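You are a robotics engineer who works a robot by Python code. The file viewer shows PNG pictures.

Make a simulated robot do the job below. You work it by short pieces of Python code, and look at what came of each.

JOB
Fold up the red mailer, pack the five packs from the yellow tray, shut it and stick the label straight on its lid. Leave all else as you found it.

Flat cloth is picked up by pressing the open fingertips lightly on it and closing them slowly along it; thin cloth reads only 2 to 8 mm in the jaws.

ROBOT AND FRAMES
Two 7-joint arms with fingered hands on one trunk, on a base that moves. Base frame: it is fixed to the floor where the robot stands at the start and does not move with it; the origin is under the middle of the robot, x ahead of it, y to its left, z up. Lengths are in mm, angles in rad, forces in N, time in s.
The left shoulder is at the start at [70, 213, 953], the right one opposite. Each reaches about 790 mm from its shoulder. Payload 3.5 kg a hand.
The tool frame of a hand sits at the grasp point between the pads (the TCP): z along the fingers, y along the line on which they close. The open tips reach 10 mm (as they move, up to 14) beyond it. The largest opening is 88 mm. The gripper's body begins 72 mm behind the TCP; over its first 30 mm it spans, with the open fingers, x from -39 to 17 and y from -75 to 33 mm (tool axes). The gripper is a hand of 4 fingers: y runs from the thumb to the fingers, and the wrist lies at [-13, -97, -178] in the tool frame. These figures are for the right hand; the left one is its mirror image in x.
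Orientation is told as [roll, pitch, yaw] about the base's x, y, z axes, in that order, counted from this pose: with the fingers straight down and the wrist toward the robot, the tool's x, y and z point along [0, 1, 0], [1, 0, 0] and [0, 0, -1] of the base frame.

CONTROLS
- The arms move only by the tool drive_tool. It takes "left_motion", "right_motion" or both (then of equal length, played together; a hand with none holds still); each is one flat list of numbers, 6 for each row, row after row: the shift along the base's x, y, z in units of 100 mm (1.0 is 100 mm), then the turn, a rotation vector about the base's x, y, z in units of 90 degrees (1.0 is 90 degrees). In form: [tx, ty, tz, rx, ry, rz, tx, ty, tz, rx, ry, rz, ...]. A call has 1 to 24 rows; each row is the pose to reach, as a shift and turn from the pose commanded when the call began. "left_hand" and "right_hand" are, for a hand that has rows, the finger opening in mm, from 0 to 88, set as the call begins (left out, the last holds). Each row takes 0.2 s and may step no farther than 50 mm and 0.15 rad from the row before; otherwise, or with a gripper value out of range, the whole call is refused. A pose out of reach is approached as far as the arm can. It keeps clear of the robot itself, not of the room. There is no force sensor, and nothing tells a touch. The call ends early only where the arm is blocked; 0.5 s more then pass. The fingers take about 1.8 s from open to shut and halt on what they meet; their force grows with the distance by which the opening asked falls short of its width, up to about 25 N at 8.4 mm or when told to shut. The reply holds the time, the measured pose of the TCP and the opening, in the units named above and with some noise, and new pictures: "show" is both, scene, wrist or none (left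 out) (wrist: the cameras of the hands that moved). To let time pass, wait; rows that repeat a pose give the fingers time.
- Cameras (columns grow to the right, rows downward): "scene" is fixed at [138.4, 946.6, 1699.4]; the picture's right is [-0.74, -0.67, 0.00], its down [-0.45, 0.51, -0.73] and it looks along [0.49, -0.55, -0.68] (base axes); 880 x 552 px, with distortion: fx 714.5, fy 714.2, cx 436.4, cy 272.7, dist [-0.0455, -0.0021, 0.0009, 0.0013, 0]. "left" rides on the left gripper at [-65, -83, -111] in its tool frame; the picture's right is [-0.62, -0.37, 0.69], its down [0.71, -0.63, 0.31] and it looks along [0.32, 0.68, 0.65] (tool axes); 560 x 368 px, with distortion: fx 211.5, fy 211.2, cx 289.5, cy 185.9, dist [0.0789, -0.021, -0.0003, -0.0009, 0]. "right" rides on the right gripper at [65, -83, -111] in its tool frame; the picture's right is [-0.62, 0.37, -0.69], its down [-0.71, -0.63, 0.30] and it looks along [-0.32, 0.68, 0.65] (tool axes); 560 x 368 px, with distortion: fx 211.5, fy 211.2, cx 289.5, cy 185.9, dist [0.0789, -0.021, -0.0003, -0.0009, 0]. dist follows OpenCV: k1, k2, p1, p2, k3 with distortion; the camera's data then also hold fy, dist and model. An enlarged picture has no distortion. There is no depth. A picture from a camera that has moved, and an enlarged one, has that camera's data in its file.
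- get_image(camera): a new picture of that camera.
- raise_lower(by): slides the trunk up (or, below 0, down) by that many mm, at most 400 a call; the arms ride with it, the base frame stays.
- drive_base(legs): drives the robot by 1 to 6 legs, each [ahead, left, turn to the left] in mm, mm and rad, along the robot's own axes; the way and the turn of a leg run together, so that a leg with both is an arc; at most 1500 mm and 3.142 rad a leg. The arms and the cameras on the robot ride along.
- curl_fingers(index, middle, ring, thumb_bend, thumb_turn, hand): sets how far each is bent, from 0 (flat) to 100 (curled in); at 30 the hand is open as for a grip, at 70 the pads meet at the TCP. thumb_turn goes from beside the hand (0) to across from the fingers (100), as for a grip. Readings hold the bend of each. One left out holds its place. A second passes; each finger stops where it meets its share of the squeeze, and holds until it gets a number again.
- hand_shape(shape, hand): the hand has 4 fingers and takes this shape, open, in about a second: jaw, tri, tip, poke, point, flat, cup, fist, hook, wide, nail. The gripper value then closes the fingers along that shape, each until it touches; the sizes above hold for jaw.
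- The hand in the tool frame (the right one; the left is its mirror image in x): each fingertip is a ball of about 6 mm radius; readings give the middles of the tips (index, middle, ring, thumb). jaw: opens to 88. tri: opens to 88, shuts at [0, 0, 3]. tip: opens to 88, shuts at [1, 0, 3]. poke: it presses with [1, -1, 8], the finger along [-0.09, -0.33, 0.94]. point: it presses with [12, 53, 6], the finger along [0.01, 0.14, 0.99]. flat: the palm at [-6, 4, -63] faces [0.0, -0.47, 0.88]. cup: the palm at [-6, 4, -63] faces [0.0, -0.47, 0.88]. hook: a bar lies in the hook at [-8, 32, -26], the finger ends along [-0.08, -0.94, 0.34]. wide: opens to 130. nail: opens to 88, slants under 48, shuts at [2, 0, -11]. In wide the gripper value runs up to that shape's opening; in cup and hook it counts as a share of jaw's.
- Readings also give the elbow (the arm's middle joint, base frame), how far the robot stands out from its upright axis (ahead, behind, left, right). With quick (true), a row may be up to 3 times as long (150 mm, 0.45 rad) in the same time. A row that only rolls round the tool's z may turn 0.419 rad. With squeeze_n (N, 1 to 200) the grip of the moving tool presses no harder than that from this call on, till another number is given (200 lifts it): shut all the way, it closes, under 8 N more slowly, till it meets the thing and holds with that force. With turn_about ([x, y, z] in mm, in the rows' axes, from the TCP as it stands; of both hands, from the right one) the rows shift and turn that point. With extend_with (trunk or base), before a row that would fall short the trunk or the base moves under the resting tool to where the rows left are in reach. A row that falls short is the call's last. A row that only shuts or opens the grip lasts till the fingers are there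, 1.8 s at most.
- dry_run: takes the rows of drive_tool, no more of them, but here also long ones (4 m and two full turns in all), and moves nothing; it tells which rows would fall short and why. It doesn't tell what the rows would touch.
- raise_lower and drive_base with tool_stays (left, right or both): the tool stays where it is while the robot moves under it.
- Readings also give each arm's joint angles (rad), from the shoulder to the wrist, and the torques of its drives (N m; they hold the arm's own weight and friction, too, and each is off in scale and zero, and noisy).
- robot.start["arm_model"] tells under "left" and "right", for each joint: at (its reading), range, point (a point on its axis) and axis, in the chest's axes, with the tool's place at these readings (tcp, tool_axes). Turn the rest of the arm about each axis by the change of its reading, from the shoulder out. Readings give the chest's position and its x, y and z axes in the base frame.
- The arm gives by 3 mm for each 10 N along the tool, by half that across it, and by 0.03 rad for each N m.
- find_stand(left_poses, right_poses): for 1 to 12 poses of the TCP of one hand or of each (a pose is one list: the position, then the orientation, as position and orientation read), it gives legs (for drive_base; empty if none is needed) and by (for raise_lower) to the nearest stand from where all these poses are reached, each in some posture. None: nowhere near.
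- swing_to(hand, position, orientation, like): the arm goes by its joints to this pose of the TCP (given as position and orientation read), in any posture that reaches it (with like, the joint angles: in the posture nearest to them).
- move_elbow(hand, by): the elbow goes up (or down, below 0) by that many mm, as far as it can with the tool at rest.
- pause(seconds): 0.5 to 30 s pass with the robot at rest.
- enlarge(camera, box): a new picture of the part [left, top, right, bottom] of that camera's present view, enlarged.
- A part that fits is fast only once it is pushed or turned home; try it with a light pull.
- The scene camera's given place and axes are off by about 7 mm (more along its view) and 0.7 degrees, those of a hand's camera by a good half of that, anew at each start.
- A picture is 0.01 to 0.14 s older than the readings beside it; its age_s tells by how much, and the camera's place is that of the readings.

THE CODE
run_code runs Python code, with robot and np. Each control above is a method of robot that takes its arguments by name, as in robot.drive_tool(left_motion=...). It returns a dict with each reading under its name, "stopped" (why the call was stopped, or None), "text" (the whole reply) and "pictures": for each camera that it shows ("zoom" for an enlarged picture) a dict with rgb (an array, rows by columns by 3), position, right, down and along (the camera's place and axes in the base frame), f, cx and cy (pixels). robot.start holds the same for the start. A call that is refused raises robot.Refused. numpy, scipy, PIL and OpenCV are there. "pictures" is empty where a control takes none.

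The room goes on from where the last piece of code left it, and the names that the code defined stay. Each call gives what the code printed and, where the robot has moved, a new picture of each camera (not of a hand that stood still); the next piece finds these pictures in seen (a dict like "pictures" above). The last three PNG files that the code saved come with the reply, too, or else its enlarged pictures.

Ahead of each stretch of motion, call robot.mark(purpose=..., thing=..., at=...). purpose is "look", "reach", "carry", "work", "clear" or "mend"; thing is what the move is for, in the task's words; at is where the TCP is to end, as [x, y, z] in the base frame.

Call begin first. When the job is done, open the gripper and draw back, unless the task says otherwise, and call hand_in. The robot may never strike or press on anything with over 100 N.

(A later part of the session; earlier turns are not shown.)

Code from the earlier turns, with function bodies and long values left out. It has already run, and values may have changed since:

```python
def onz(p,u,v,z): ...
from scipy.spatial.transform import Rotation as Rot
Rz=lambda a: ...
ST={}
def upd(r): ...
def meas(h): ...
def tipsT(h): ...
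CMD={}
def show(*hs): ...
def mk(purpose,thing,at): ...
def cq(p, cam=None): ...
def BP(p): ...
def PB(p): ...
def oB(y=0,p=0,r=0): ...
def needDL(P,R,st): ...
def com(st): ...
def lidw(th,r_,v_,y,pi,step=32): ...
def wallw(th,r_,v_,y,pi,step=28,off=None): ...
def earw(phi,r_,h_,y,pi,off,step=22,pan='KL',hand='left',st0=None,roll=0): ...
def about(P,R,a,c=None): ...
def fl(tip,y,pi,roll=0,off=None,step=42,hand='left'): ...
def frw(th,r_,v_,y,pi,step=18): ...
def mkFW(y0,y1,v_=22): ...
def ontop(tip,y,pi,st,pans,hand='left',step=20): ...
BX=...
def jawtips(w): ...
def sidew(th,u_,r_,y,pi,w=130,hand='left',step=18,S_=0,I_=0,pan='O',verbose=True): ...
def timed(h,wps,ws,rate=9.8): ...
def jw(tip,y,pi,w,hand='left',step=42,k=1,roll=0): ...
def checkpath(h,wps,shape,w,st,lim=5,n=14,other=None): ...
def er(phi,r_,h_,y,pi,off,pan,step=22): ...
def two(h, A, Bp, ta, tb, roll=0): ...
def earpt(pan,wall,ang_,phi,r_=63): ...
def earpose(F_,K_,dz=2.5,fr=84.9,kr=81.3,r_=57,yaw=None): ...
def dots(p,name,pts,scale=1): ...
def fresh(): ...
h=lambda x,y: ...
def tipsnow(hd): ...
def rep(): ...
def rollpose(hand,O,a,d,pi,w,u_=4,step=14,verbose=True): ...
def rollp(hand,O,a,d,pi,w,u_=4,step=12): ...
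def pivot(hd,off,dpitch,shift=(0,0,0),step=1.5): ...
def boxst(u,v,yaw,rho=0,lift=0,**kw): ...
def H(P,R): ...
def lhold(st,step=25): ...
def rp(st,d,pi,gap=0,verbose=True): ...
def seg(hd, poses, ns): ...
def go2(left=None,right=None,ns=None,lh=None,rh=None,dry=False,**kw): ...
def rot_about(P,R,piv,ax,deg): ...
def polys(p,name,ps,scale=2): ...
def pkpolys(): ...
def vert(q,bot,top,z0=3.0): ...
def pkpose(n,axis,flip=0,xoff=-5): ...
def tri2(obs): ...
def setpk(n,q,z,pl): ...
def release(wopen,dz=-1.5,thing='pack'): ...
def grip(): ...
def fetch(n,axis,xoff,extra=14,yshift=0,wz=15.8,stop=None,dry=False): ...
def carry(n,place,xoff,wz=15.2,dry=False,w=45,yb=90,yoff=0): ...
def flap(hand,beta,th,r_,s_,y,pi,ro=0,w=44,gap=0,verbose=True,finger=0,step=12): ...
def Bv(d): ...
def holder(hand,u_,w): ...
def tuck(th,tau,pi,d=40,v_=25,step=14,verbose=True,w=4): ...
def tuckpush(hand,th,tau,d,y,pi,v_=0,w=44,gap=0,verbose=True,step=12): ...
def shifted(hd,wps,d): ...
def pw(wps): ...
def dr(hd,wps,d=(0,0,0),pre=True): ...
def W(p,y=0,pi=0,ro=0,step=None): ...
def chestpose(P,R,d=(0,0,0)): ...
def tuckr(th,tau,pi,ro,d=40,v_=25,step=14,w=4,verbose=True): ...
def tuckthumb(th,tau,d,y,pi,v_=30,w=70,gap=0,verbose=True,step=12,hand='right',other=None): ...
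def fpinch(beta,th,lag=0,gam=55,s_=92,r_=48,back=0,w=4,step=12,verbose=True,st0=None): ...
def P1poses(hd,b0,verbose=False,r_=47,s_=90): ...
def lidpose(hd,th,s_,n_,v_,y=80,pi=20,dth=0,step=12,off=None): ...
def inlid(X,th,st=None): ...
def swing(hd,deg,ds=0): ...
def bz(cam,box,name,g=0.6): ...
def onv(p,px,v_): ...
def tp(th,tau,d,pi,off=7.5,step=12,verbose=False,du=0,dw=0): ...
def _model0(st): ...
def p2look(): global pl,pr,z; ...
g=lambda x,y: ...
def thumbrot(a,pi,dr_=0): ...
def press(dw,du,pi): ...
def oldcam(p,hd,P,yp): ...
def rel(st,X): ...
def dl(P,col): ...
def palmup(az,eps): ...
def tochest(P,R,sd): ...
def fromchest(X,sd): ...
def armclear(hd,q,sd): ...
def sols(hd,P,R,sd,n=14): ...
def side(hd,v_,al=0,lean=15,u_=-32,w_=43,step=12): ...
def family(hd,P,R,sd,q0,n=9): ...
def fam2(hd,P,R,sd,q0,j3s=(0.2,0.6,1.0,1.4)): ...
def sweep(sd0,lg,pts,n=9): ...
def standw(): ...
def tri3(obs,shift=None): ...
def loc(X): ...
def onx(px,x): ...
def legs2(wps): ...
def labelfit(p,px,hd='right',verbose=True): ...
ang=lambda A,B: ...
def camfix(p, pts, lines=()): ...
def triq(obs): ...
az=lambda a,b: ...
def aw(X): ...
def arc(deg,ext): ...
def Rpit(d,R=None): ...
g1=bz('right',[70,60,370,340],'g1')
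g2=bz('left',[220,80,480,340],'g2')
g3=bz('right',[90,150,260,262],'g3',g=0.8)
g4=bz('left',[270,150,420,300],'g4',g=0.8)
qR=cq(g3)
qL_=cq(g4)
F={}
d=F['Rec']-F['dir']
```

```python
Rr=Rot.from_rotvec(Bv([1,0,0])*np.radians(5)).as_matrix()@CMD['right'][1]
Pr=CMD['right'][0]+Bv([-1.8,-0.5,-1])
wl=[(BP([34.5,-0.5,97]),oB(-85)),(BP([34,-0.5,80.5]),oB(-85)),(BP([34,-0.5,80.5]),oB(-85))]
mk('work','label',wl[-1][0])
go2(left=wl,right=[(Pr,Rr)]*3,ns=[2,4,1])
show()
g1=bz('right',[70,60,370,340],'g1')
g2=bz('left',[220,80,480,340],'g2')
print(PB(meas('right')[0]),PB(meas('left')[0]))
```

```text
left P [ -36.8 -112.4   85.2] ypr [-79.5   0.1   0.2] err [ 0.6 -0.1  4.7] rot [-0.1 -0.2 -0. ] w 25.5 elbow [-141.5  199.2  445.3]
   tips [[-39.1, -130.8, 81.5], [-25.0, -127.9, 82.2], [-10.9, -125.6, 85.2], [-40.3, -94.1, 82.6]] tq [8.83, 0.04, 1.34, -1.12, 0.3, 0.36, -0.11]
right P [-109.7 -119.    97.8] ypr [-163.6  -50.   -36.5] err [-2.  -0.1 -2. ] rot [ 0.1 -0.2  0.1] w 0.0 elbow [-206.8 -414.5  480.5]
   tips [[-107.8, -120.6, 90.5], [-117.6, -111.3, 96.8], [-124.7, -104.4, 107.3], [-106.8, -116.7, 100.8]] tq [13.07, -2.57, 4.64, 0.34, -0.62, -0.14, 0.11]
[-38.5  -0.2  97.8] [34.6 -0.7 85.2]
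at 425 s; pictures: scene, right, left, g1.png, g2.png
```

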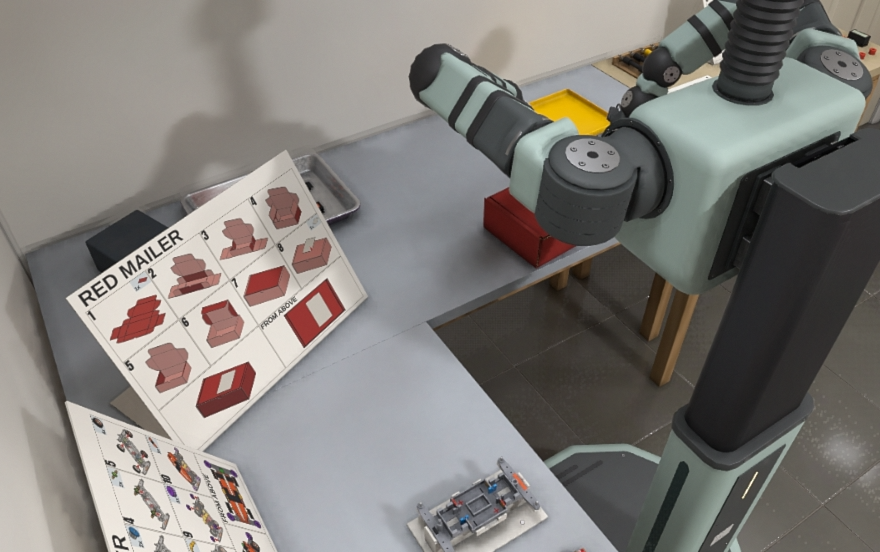

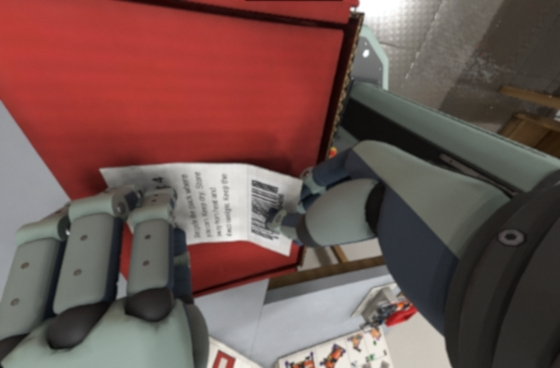

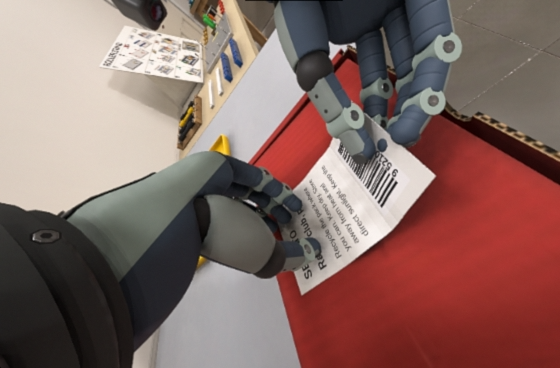

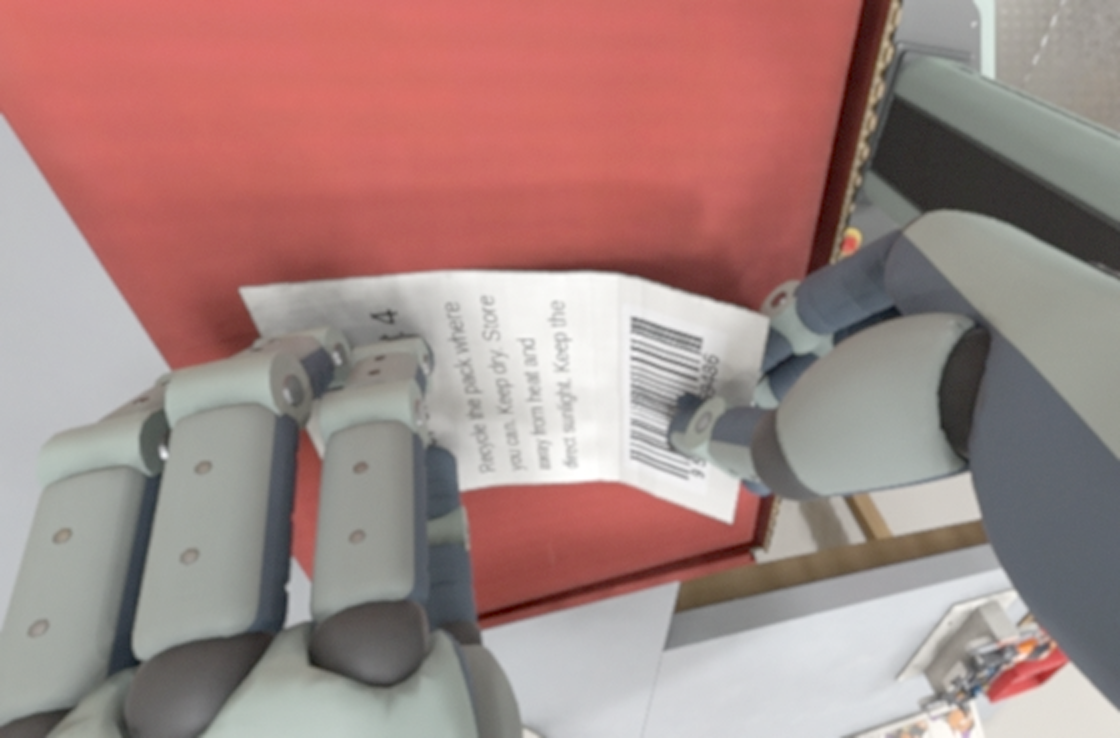

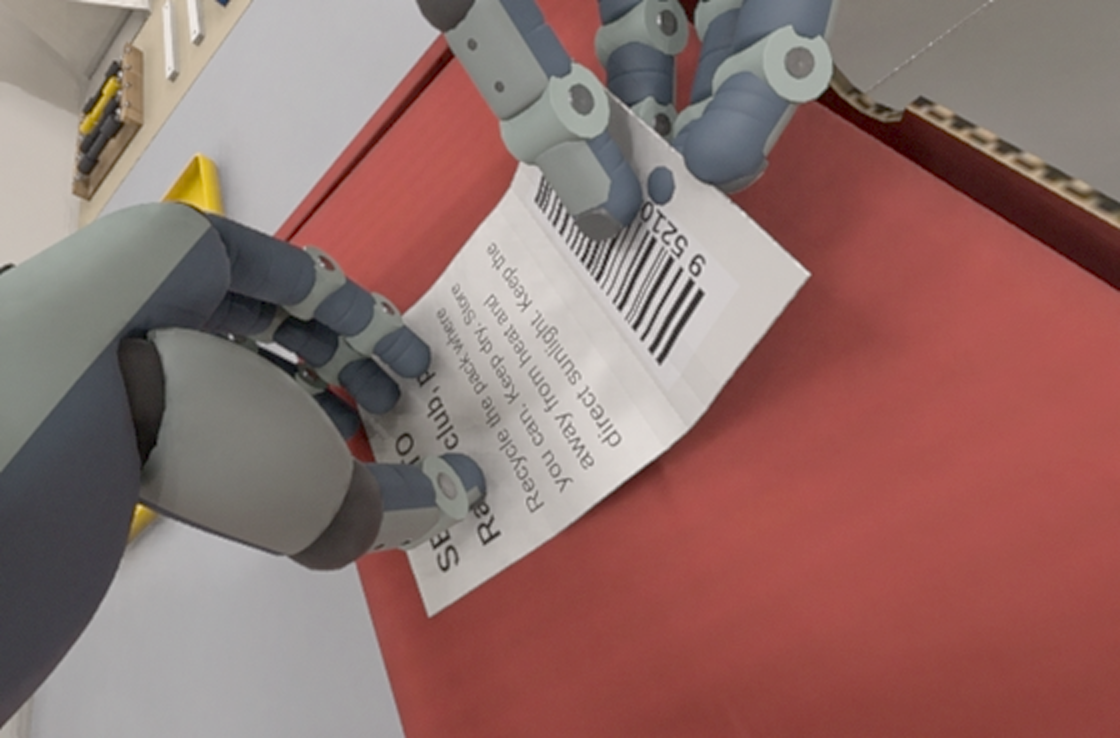

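```python
qR=cq(g1); qL_=cq(g2)
print('R hinge',[PB(onz(qR,*h(*a),78)).round(1).tolist() for a in ((0,112),(171,370),(312,600))])
for k,a,z in (('FR',(238,287),77.8),('R3',(420,271),77.2)): print('R',k,PB(onz(qR,*h(*a),z)).round(1))
print('L hinge',[PB(onz(qL_,*h(*a),78)).round(1).tolist() for a in ((356,563),(404,737))])
for k,a,z in (('FL',(430,617),77.8),('Fmid',(366,430),77.8),('L3',(540,547),77.2)): print('L',k,PB(onz(qL_,*h(*a),z)).round(1))
Pr,Rr=CMD['right']; Po=Pr+Bv([2.5,0.5,5])
mk('clear','label',Po)
go2(right=[(Po,Rr),(Po,Rr)],ns=[2,2],rh=20,squeeze_n=200)
show()
print('R tips',[PB(x).round(1).tolist() for x in tipsT('right')])
g1=bz('right',[70,60,370,340],'g1')
g2=bz('left',[220,50,480,310],'g2')
```

```text
R hinge [[75.1, -73.4, 78.0], [75.0, -20.0, 78.0], [77.4, 74.3, 78.0]]
R FR [ 56.6 -38.8  77.8]
R R3 [ 23.5 -38.9  77.2]
L hinge [[75.2, 16.2, 78.0], [75.6, 55.8, 78.0]]
L FL [58.  37.9 77.8]
L Fmid [ 57.7 -14.   77.8]
L L3 [24.9 38.7 77.2]
left P [ -36.6 -112.    85.5] ypr [-79.7   0.2   0.2] err [0.8 0.3 5. ] rot [-0.2 -0.2 -0.2] w 24.5 elbow [-141.5  199.2  445.3]
   tips [[-39.0, -130.5, 81.9], [-24.9, -128.0, 82.5], [-10.8, -125.3, 85.5], [-40.1, -94.2, 82.9]] tq [8.6, 0.51, 1.49, -0.86, 0.32, 0.38, -0.06]
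right P [-105.7 -117.3  102.6] ypr [-163.7  -50.1  -36.6] err [-0.5  0.9 -2.2] rot [ 0.1 -0.3  0. ] w 21.4 elbow [-208.7 -415.9  481.7]
   tips [[-113.8, -122.5, 83.1], [-121.2, -112.2, 91.5], [-131.2, -105.5, 98.6], [-94.7, -112.6, 113.8]] tq [12.02, -2.38, 4.03, -0.07, -0.21, -0.15, 0.14]
R tips [[-42.9, -3.4, 83.1], [-49.4, 7.6, 91.5], [-58.6, 15.3, 98.6], [-22.9, 4.7, 113.8]]
at 426 s; pictures: scene, right, g1.png, g2.png
```

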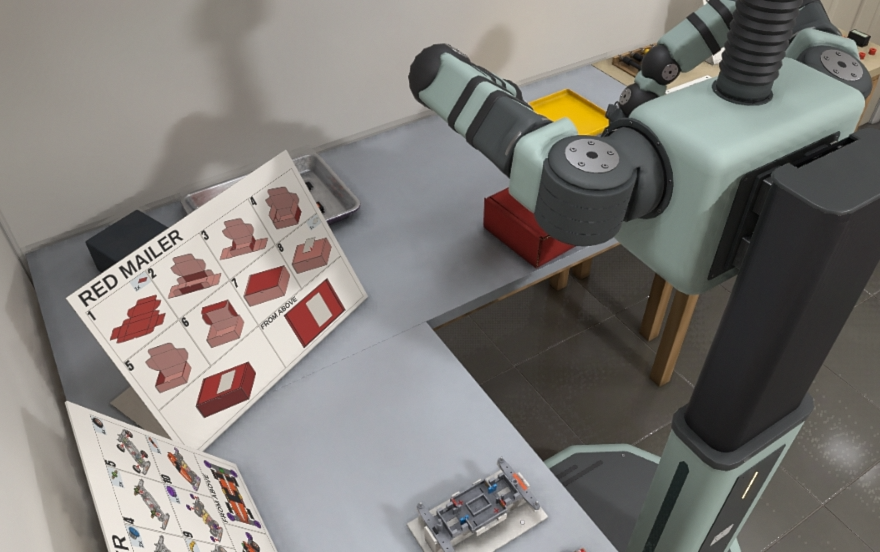

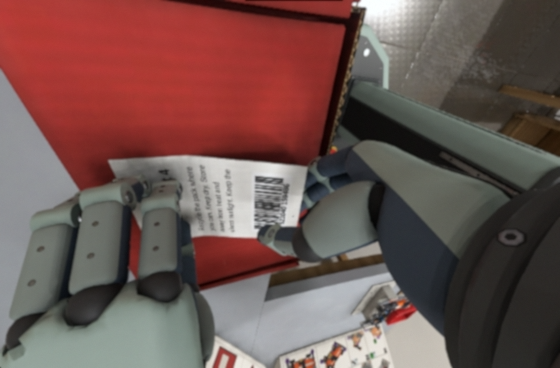

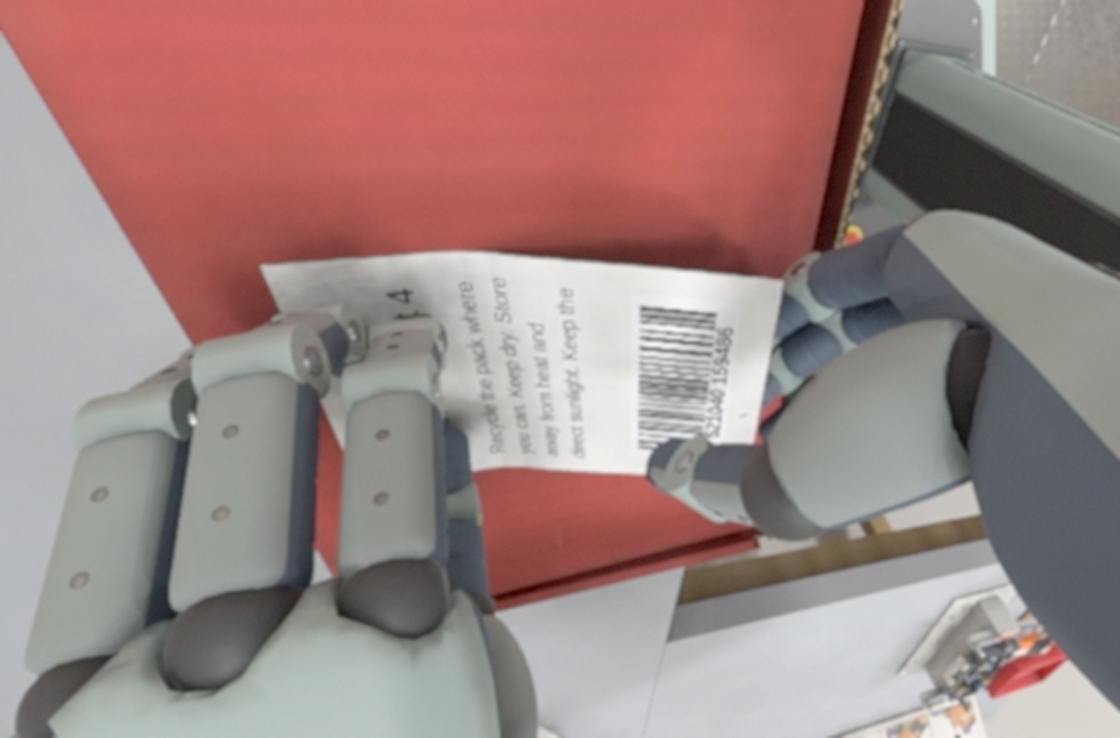

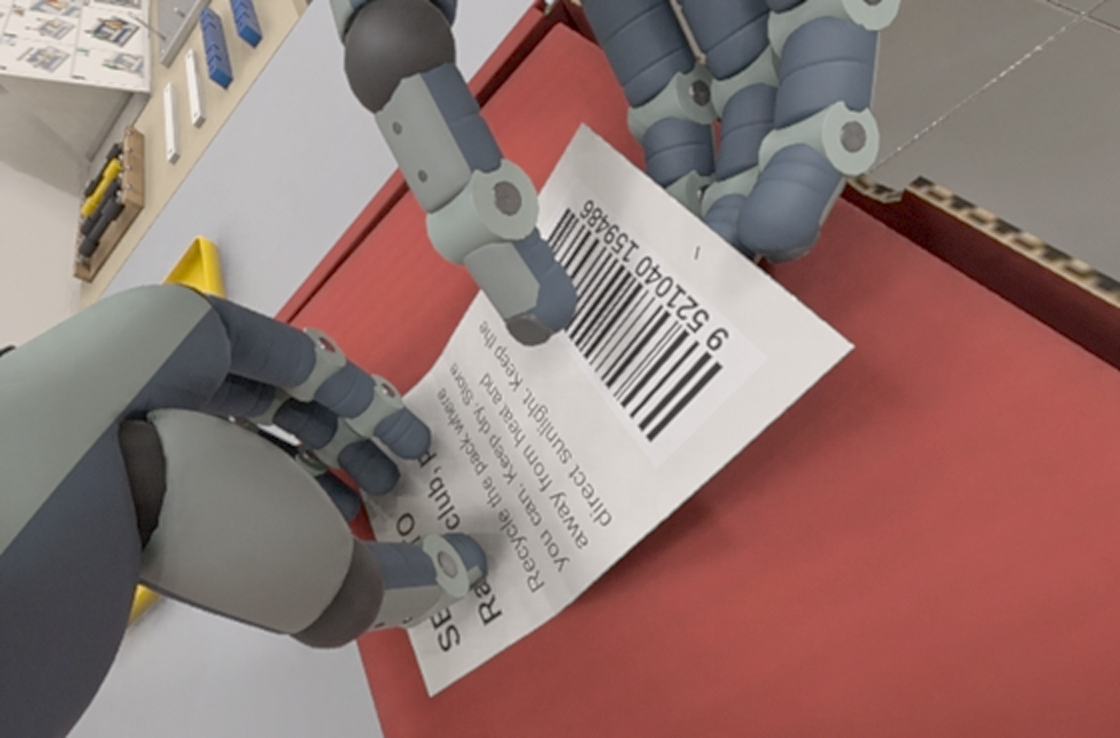

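```python
print(ST['right_fingertips'],ST['right_bend'],ST['right_joint torques'])
print(jawtips(20))
m2=bz('left',[350,90,450,170],'m2',g=0.8)
m1=bz('right',[260,160,350,240],'m1',g=0.8)
qR=cq(g1); qL_=cq(g2)
X,e=triq([(qR,(783,281)),(qL_,(582,123))]); print('NR',PB(X).round(1),e)
X,e=triq([(qR,(743,415)),(qL_,(697,253))]); print('mark',PB(X).round(1),e)
```

```text
[[5.5, 20.9, 2.7], [-9.3, 17.2, 2.9], [-23.0, 16.6, 0.0], [0.1, -16.2, 2.4]] [57.0, 60.0, 62.0, 62.0, 100.0] [12.02, -2.38, 4.03, -0.07, -0.21, -0.15, 0.14]
[[ -5.   16.    3.5]
 [  8.7  16.    4. ]
 [ 23.   16.    0.3]
 [  0.  -16.    4. ]]
NR [-51.4 -36.8  99.1] [0.9, 0.9]
mark [-46.7   8.7  98.2] [0.7, 0.7]
at 426 s; pictures: m2.png, m1.png
```

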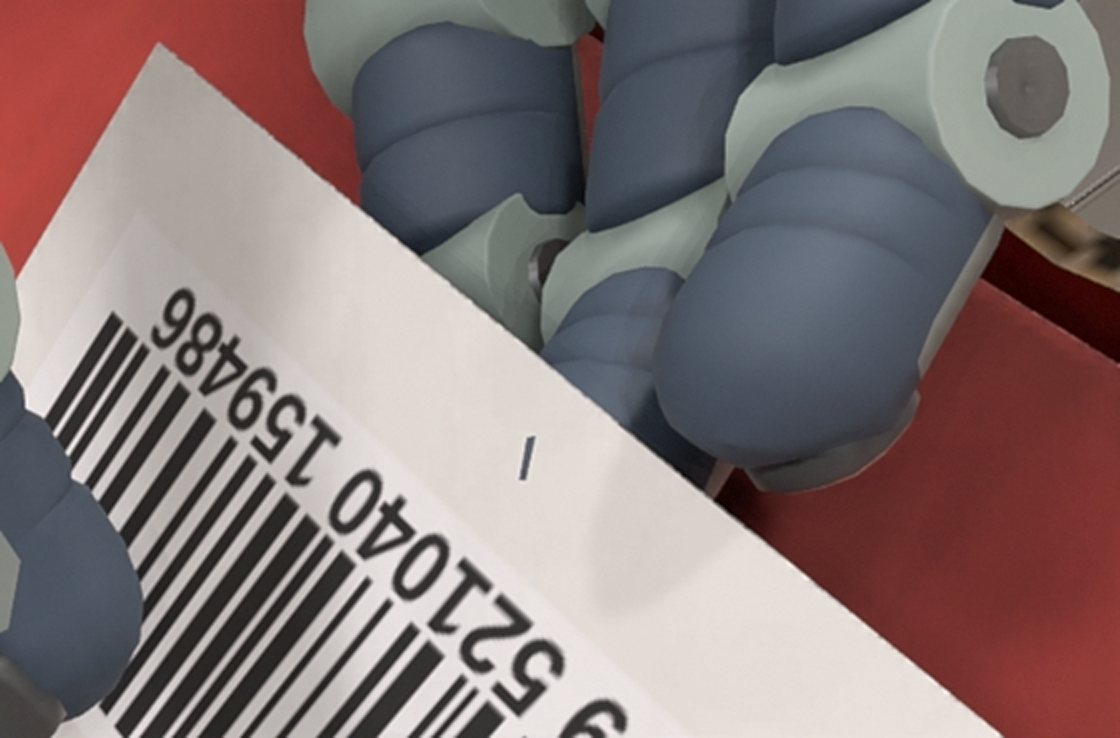

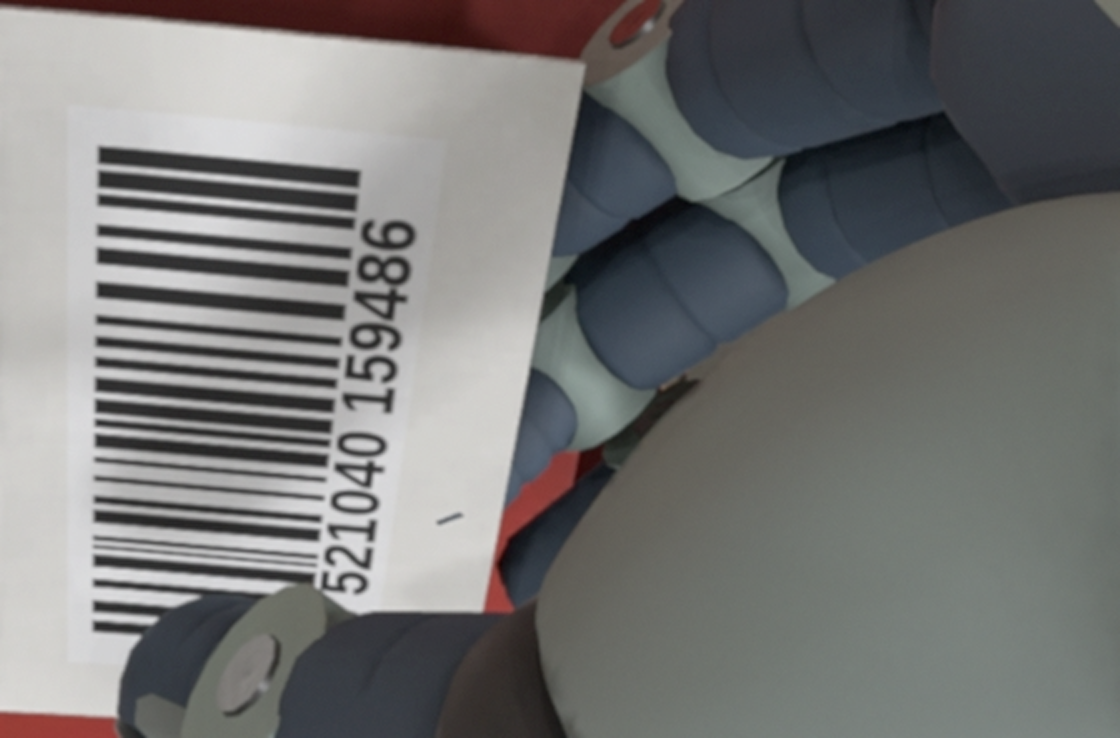

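```python
for i in range(3):
    r=upd(robot.get_image(camera='right'))
    print(r['text'][:1500] if i==0 else '')
    print(ST['right_fingertips'],ST['right_bend'],ST['right_joint torques'],ST['left_joint torques'])
P,R=meas('right'); print(Rz(np.radians(-BX['yaw']))@R)
m2=bz('left',[300,20,500,200],'m2',g=0.6)
```

```text
taken
[[5.5, 20.9, 2.7], [-9.3, 17.2, 2.9], [-23.0, 16.6, 0.0], [0.1, -16.2, 2.4]] [57.0, 60.0, 62.0, 62.0, 100.0] [12.02, -2.38, 4.03, -0.07, -0.21, -0.15, 0.14] [8.6, 0.51, 1.49, -0.86, 0.32, 0.38, -0.06]

[[5.5, 20.9, 2.7], [-9.3, 17.2, 2.9], [-23.0, 16.6, 0.0], [0.1, -16.2, 2.4]] [57.0, 60.0, 62.0, 62.0, 100.0] [12.02, -2.38, 4.03, -0.07, -0.21, -0.15, 0.14] [8.6, 0.51, 1.49, -0.86, 0.32, 0.38, -0.06]

[[5.5, 20.9, 2.7], [-9.3, 17.2, 2.9], [-23.0, 16.6, 0.0], [0.1, -16.2, 2.4]] [57.0, 60.0, 62.0, 62.0, 100.0] [12.02, -2.38, 4.03, -0.07, -0.21, -0.15, 0.14] [8.6, 0.51, 1.49, -0.86, 0.32, 0.38, -0.06]
[[ 0.6 -0.6  0.5]
 [-0.7 -0.1  0.7]
 [-0.4 -0.8 -0.5]]
at 426 s; pictures: m2.png
```

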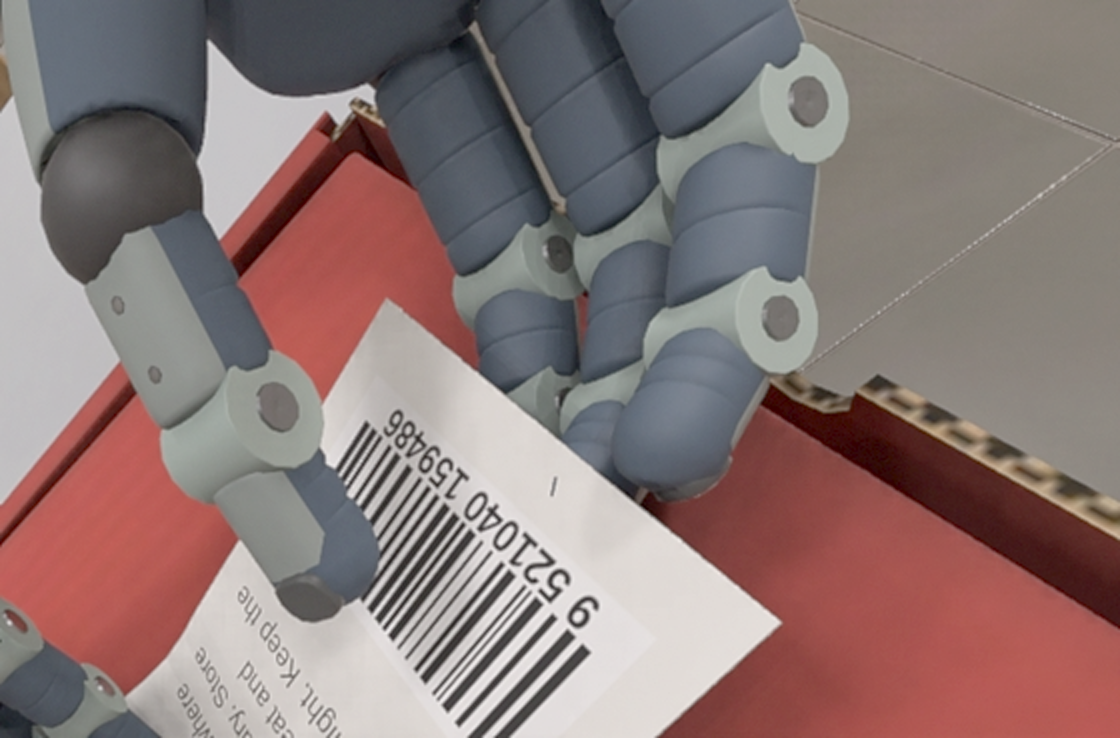

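```python
Pr,Rr=CMD['right']
wr=[(Pr+Bv([0,0,4]),Rr),(Pr+Bv([-9,0,5]),Rr)]
mk('clear','label',wr[-1][0])
go2(right=wr,ns=[1,3])
show()
print(ST['right_fingertips'],ST['right_bend'])
print('R tips',[PB(x).round(1).tolist() for x in tipsT('right')])
g1=bz('right',[70,60,370,340],'g1')
g2=bz('left',[220,50,480,310],'g2')
```

```text
left P [ -35.2 -111.3   85.6] ypr [-79.6   0.2   0.3] err [2.3 1.  5.1] rot [-0.2 -0.3 -0.1] w 23.9 elbow [-141.5  199.2  445.3]
   tips [[-37.5, -129.7, 81.9], [-23.4, -127.2, 82.6], [-9.3, -124.5, 85.7], [-38.7, -93.4, 83.0]] tq [8.61, -0.6, 1.46, -0.87, 0.35, 0.03, -0.03]
right P [-114.5 -118.7  107.6] ypr [-163.8  -50.   -36.5] err [-0.3  0.4 -2.2] rot [ 0.1 -0.2 -0.1] w 19.6 elbow [-210.7 -418.5  483.3]
   tips [[-119.3, -121.4, 91.6], [-129.2, -113.5, 97.4], [-139.9, -106.8, 103.7], [-103.1, -114.1, 117.7]] tq [12.03, -1.81, 4.23, -0.48, -0.7, -0.12, 0.06]
[[4.7, 15.7, 4.2], [-9.2, 16.0, 2.9], [-23.0, 16.6, 0.0], [0.7, -15.6, 3.0]] [61.0, 61.0, 61.0, 61.0, 100.0]
R tips [[-48.3, -1.7, 91.6], [-57.4, 7.1, 97.4], [-67.5, 14.8, 103.7], [-31.5, 4.0, 117.7]]
at 428 s; pictures: scene, right, g1.png, g2.png
```

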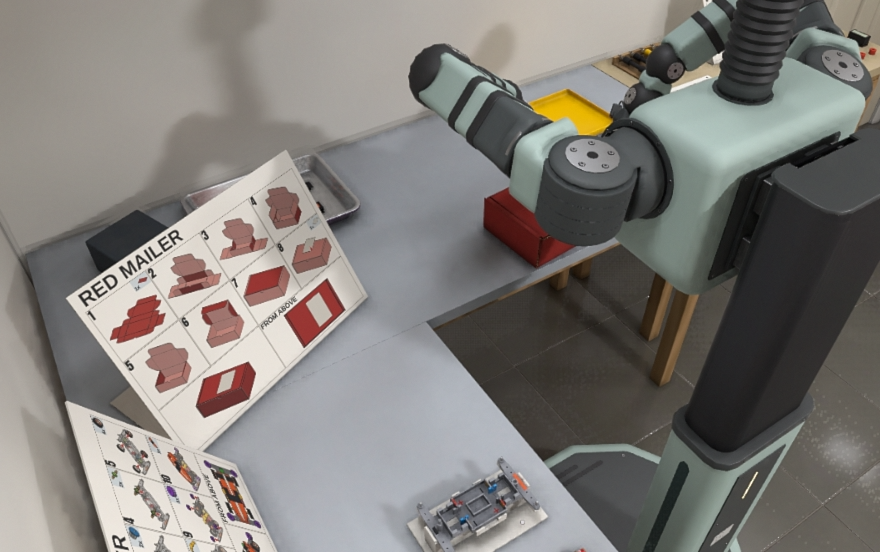

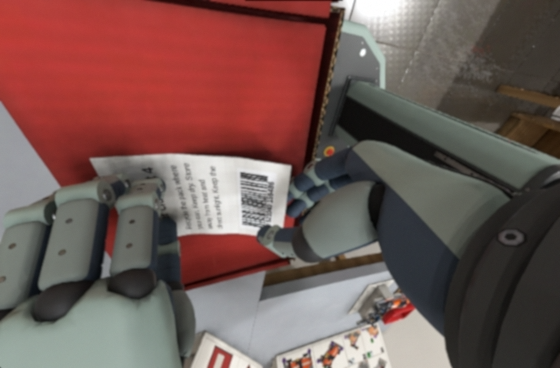

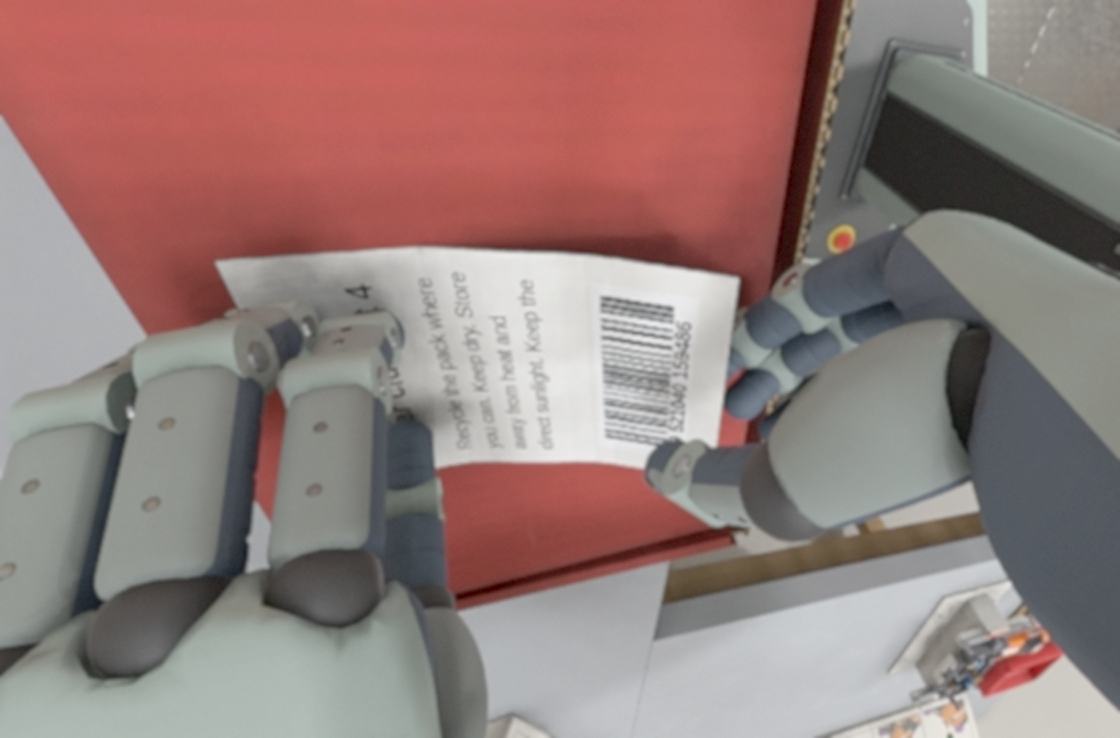

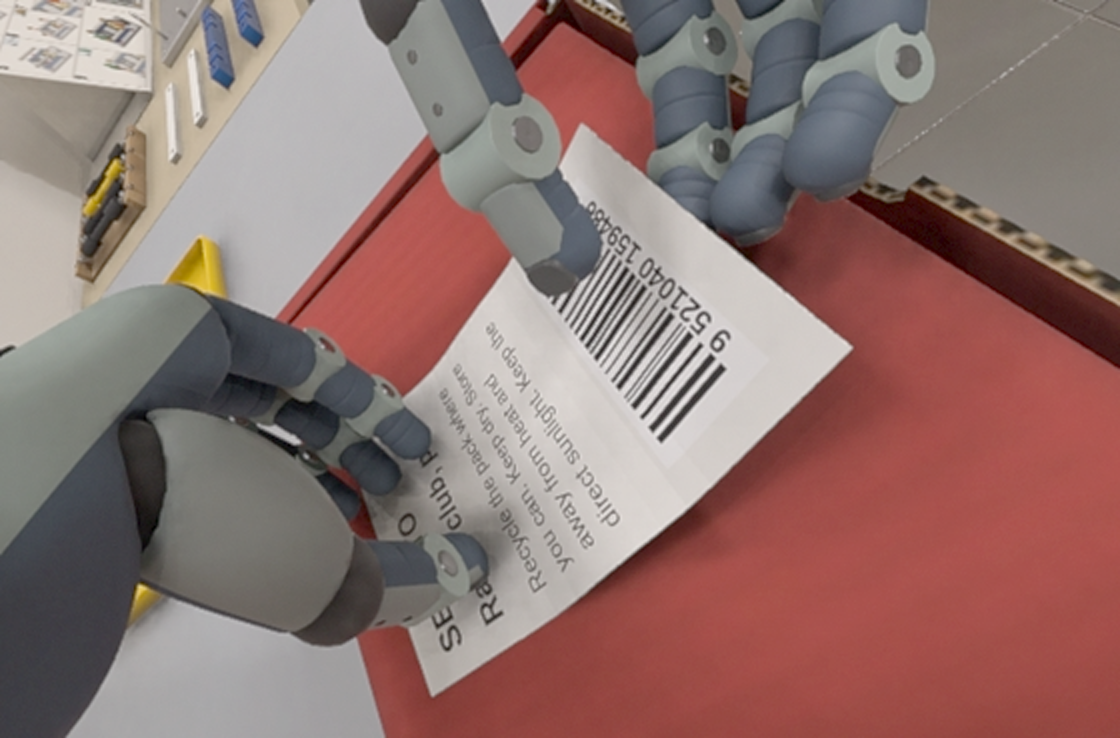

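```python
Pr,Rr=CMD['right']
wr=[(Pr+Bv([-20,0,0]),Rr)]
mk('clear','label',wr[-1][0])
go2(right=wr,ns=[3])
show()
print('R tips',[PB(x).round(1).tolist() for x in tipsT('right')])
g1=bz('right',[40,60,340,340],'g1')
g2=bz('left',[220,50,520,310],'g2')
```

```text
left P [ -35.3 -111.4   85.3] ypr [-79.5   0.5   0.3] err [2.2 0.9 4.8] rot [-0.4 -0.4 -0. ] w 25.4 elbow [-142.3  198.2  444.3]
   tips [[-37.5, -129.9, 81.7], [-23.5, -127.3, 82.4], [-9.3, -124.6, 85.5], [-38.5, -93.3, 83.0]] tq [8.84, -0.07, 1.67, -0.9, 0.3, -0.09, -0.01]
right P [-135.5 -120.8  106.8] ypr [-163.8  -50.   -36.4] err [-1.4  0.2 -3. ] rot [-0.  -0.2 -0.1] w 19.6 elbow [-217.3 -425.8  482.2]
   tips [[-140.3, -123.5, 90.8], [-150.2, -115.6, 96.6], [-160.9, -108.9, 102.9], [-124.1, -116.2, 116.9]] tq [11.61, -1.85, 4.13, 0.25, -0.73, 0.05, 0.06]
R tips [[-69.4, -1.8, 90.8], [-78.5, 7.1, 96.6], [-88.5, 14.7, 102.9], [-52.6, 3.9, 116.9]]
at 429 s; pictures: scene, right, g1.png, g2.png
```

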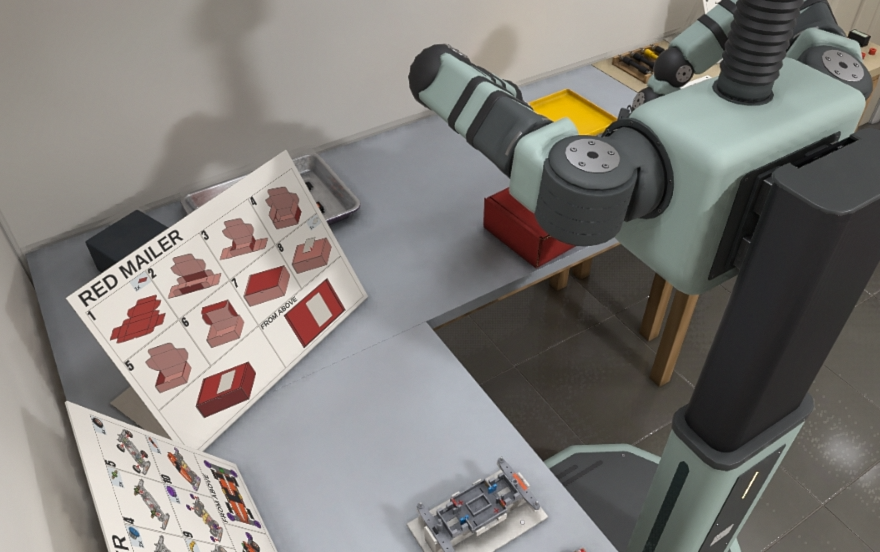

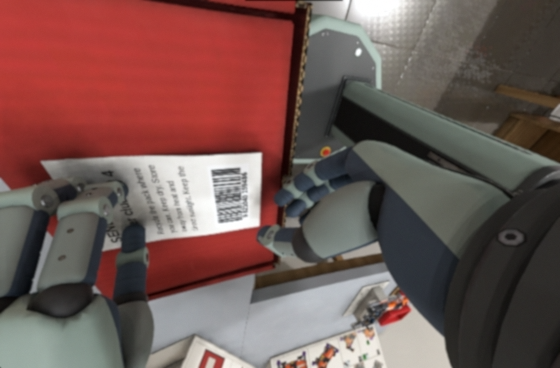

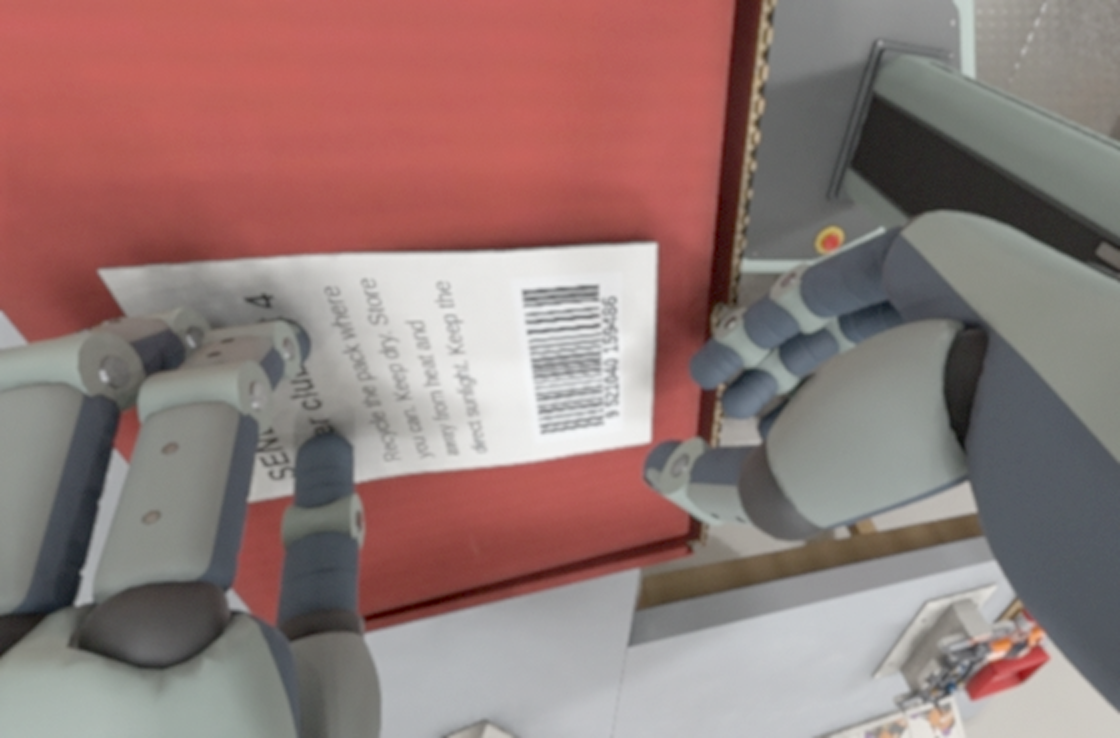

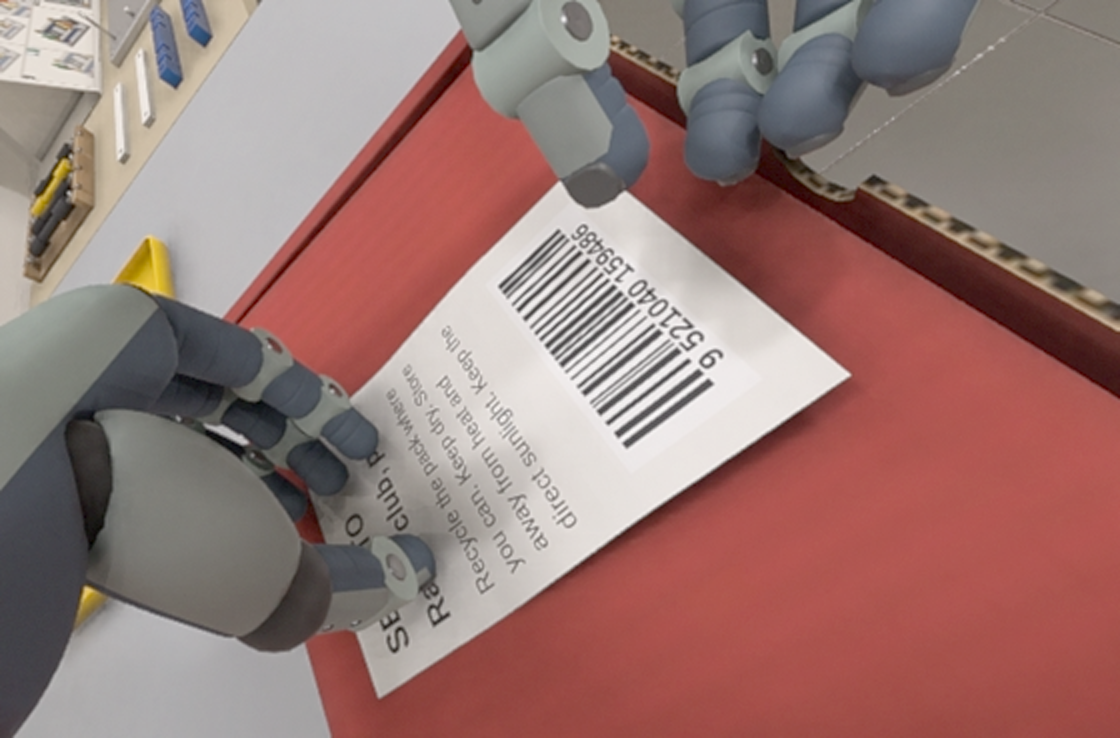

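```python
def Rl(d): return Rot.from_rotvec(Bv([1,0,0])*np.radians(d)).as_matrix()@oB(-85)
Pr,Rr=CMD['right']
seqL=[((34,-0.5,78.8),-3,2),((34,-0.5,95),0,2),((-2,-0.5,95),1,1),((-2,-0.5,78),2,2),((-2,-0.5,78),-3,2),((-2,-0.5,94),0,2),((-40,-0.5,96),1,1),((-40,-0.5,77),2,3),((-40,-0.5,77),-3,2),((-40,-0.5,98),0,2)]
wl=[(BP(p_),Rl(d)) for p_,d,n in seqL]; ns=[n for _,_,n in seqL]
Pend=BP([-62,-170,185]); fr=[0.12,0.4,0.55,0.8,0.95,1,1,1,1,1]
wr=[(Pr+(Pend-Pr)*np.array([t,t,min(1,t*1.6)]),Rr) for t in fr]
assert go2(left=wl,right=wr,ns=ns,dry=True)
mk('work','label',BP([-40,-0.5,84]))
go2(left=wl,right=wr,ns=ns,rh=60)
show()
g1=bz('right',[120,100,420,368],'g1')
g2=bz('left',[200,80,500,368],'g2')
```

```text
19 rows: every row is in reach
left P [-111.1 -118.1   98. ] ypr [-79.4   0.2  -0.1] err [0.  1.3 0. ] rot [-0.2  0.1  0.1] w 25.0 elbow [-142.4  209.7  461.6]
   tips [[-113.4, -136.5, 94.4], [-99.3, -134.0, 95.0], [-85.1, -131.2, 97.9], [-114.4, -99.5, 95.1]] tq [11.06, 0.64, 5.53, -1.08, -0.59, 0.08, 0.0]
right P [-117.1 -289.7  182.4] ypr [-163.9  -49.9  -36.7] err [-0.3  0.6 -2.6] rot [ 0.1 -0.1 -0. ] w 62.0 elbow [-348.  -507.9  502.6]
   tips [[-133.7, -295.9, 150.6], [-144.0, -288.4, 156.7], [-154.3, -281.2, 163.3], [-92.6, -280.7, 208.7]] tq [8.63, -8.62, 5.36, -1.42, -0.48, -0.15, 0.11]
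at 434 s; pictures: scene, right, left, g1.png, g2.png
```

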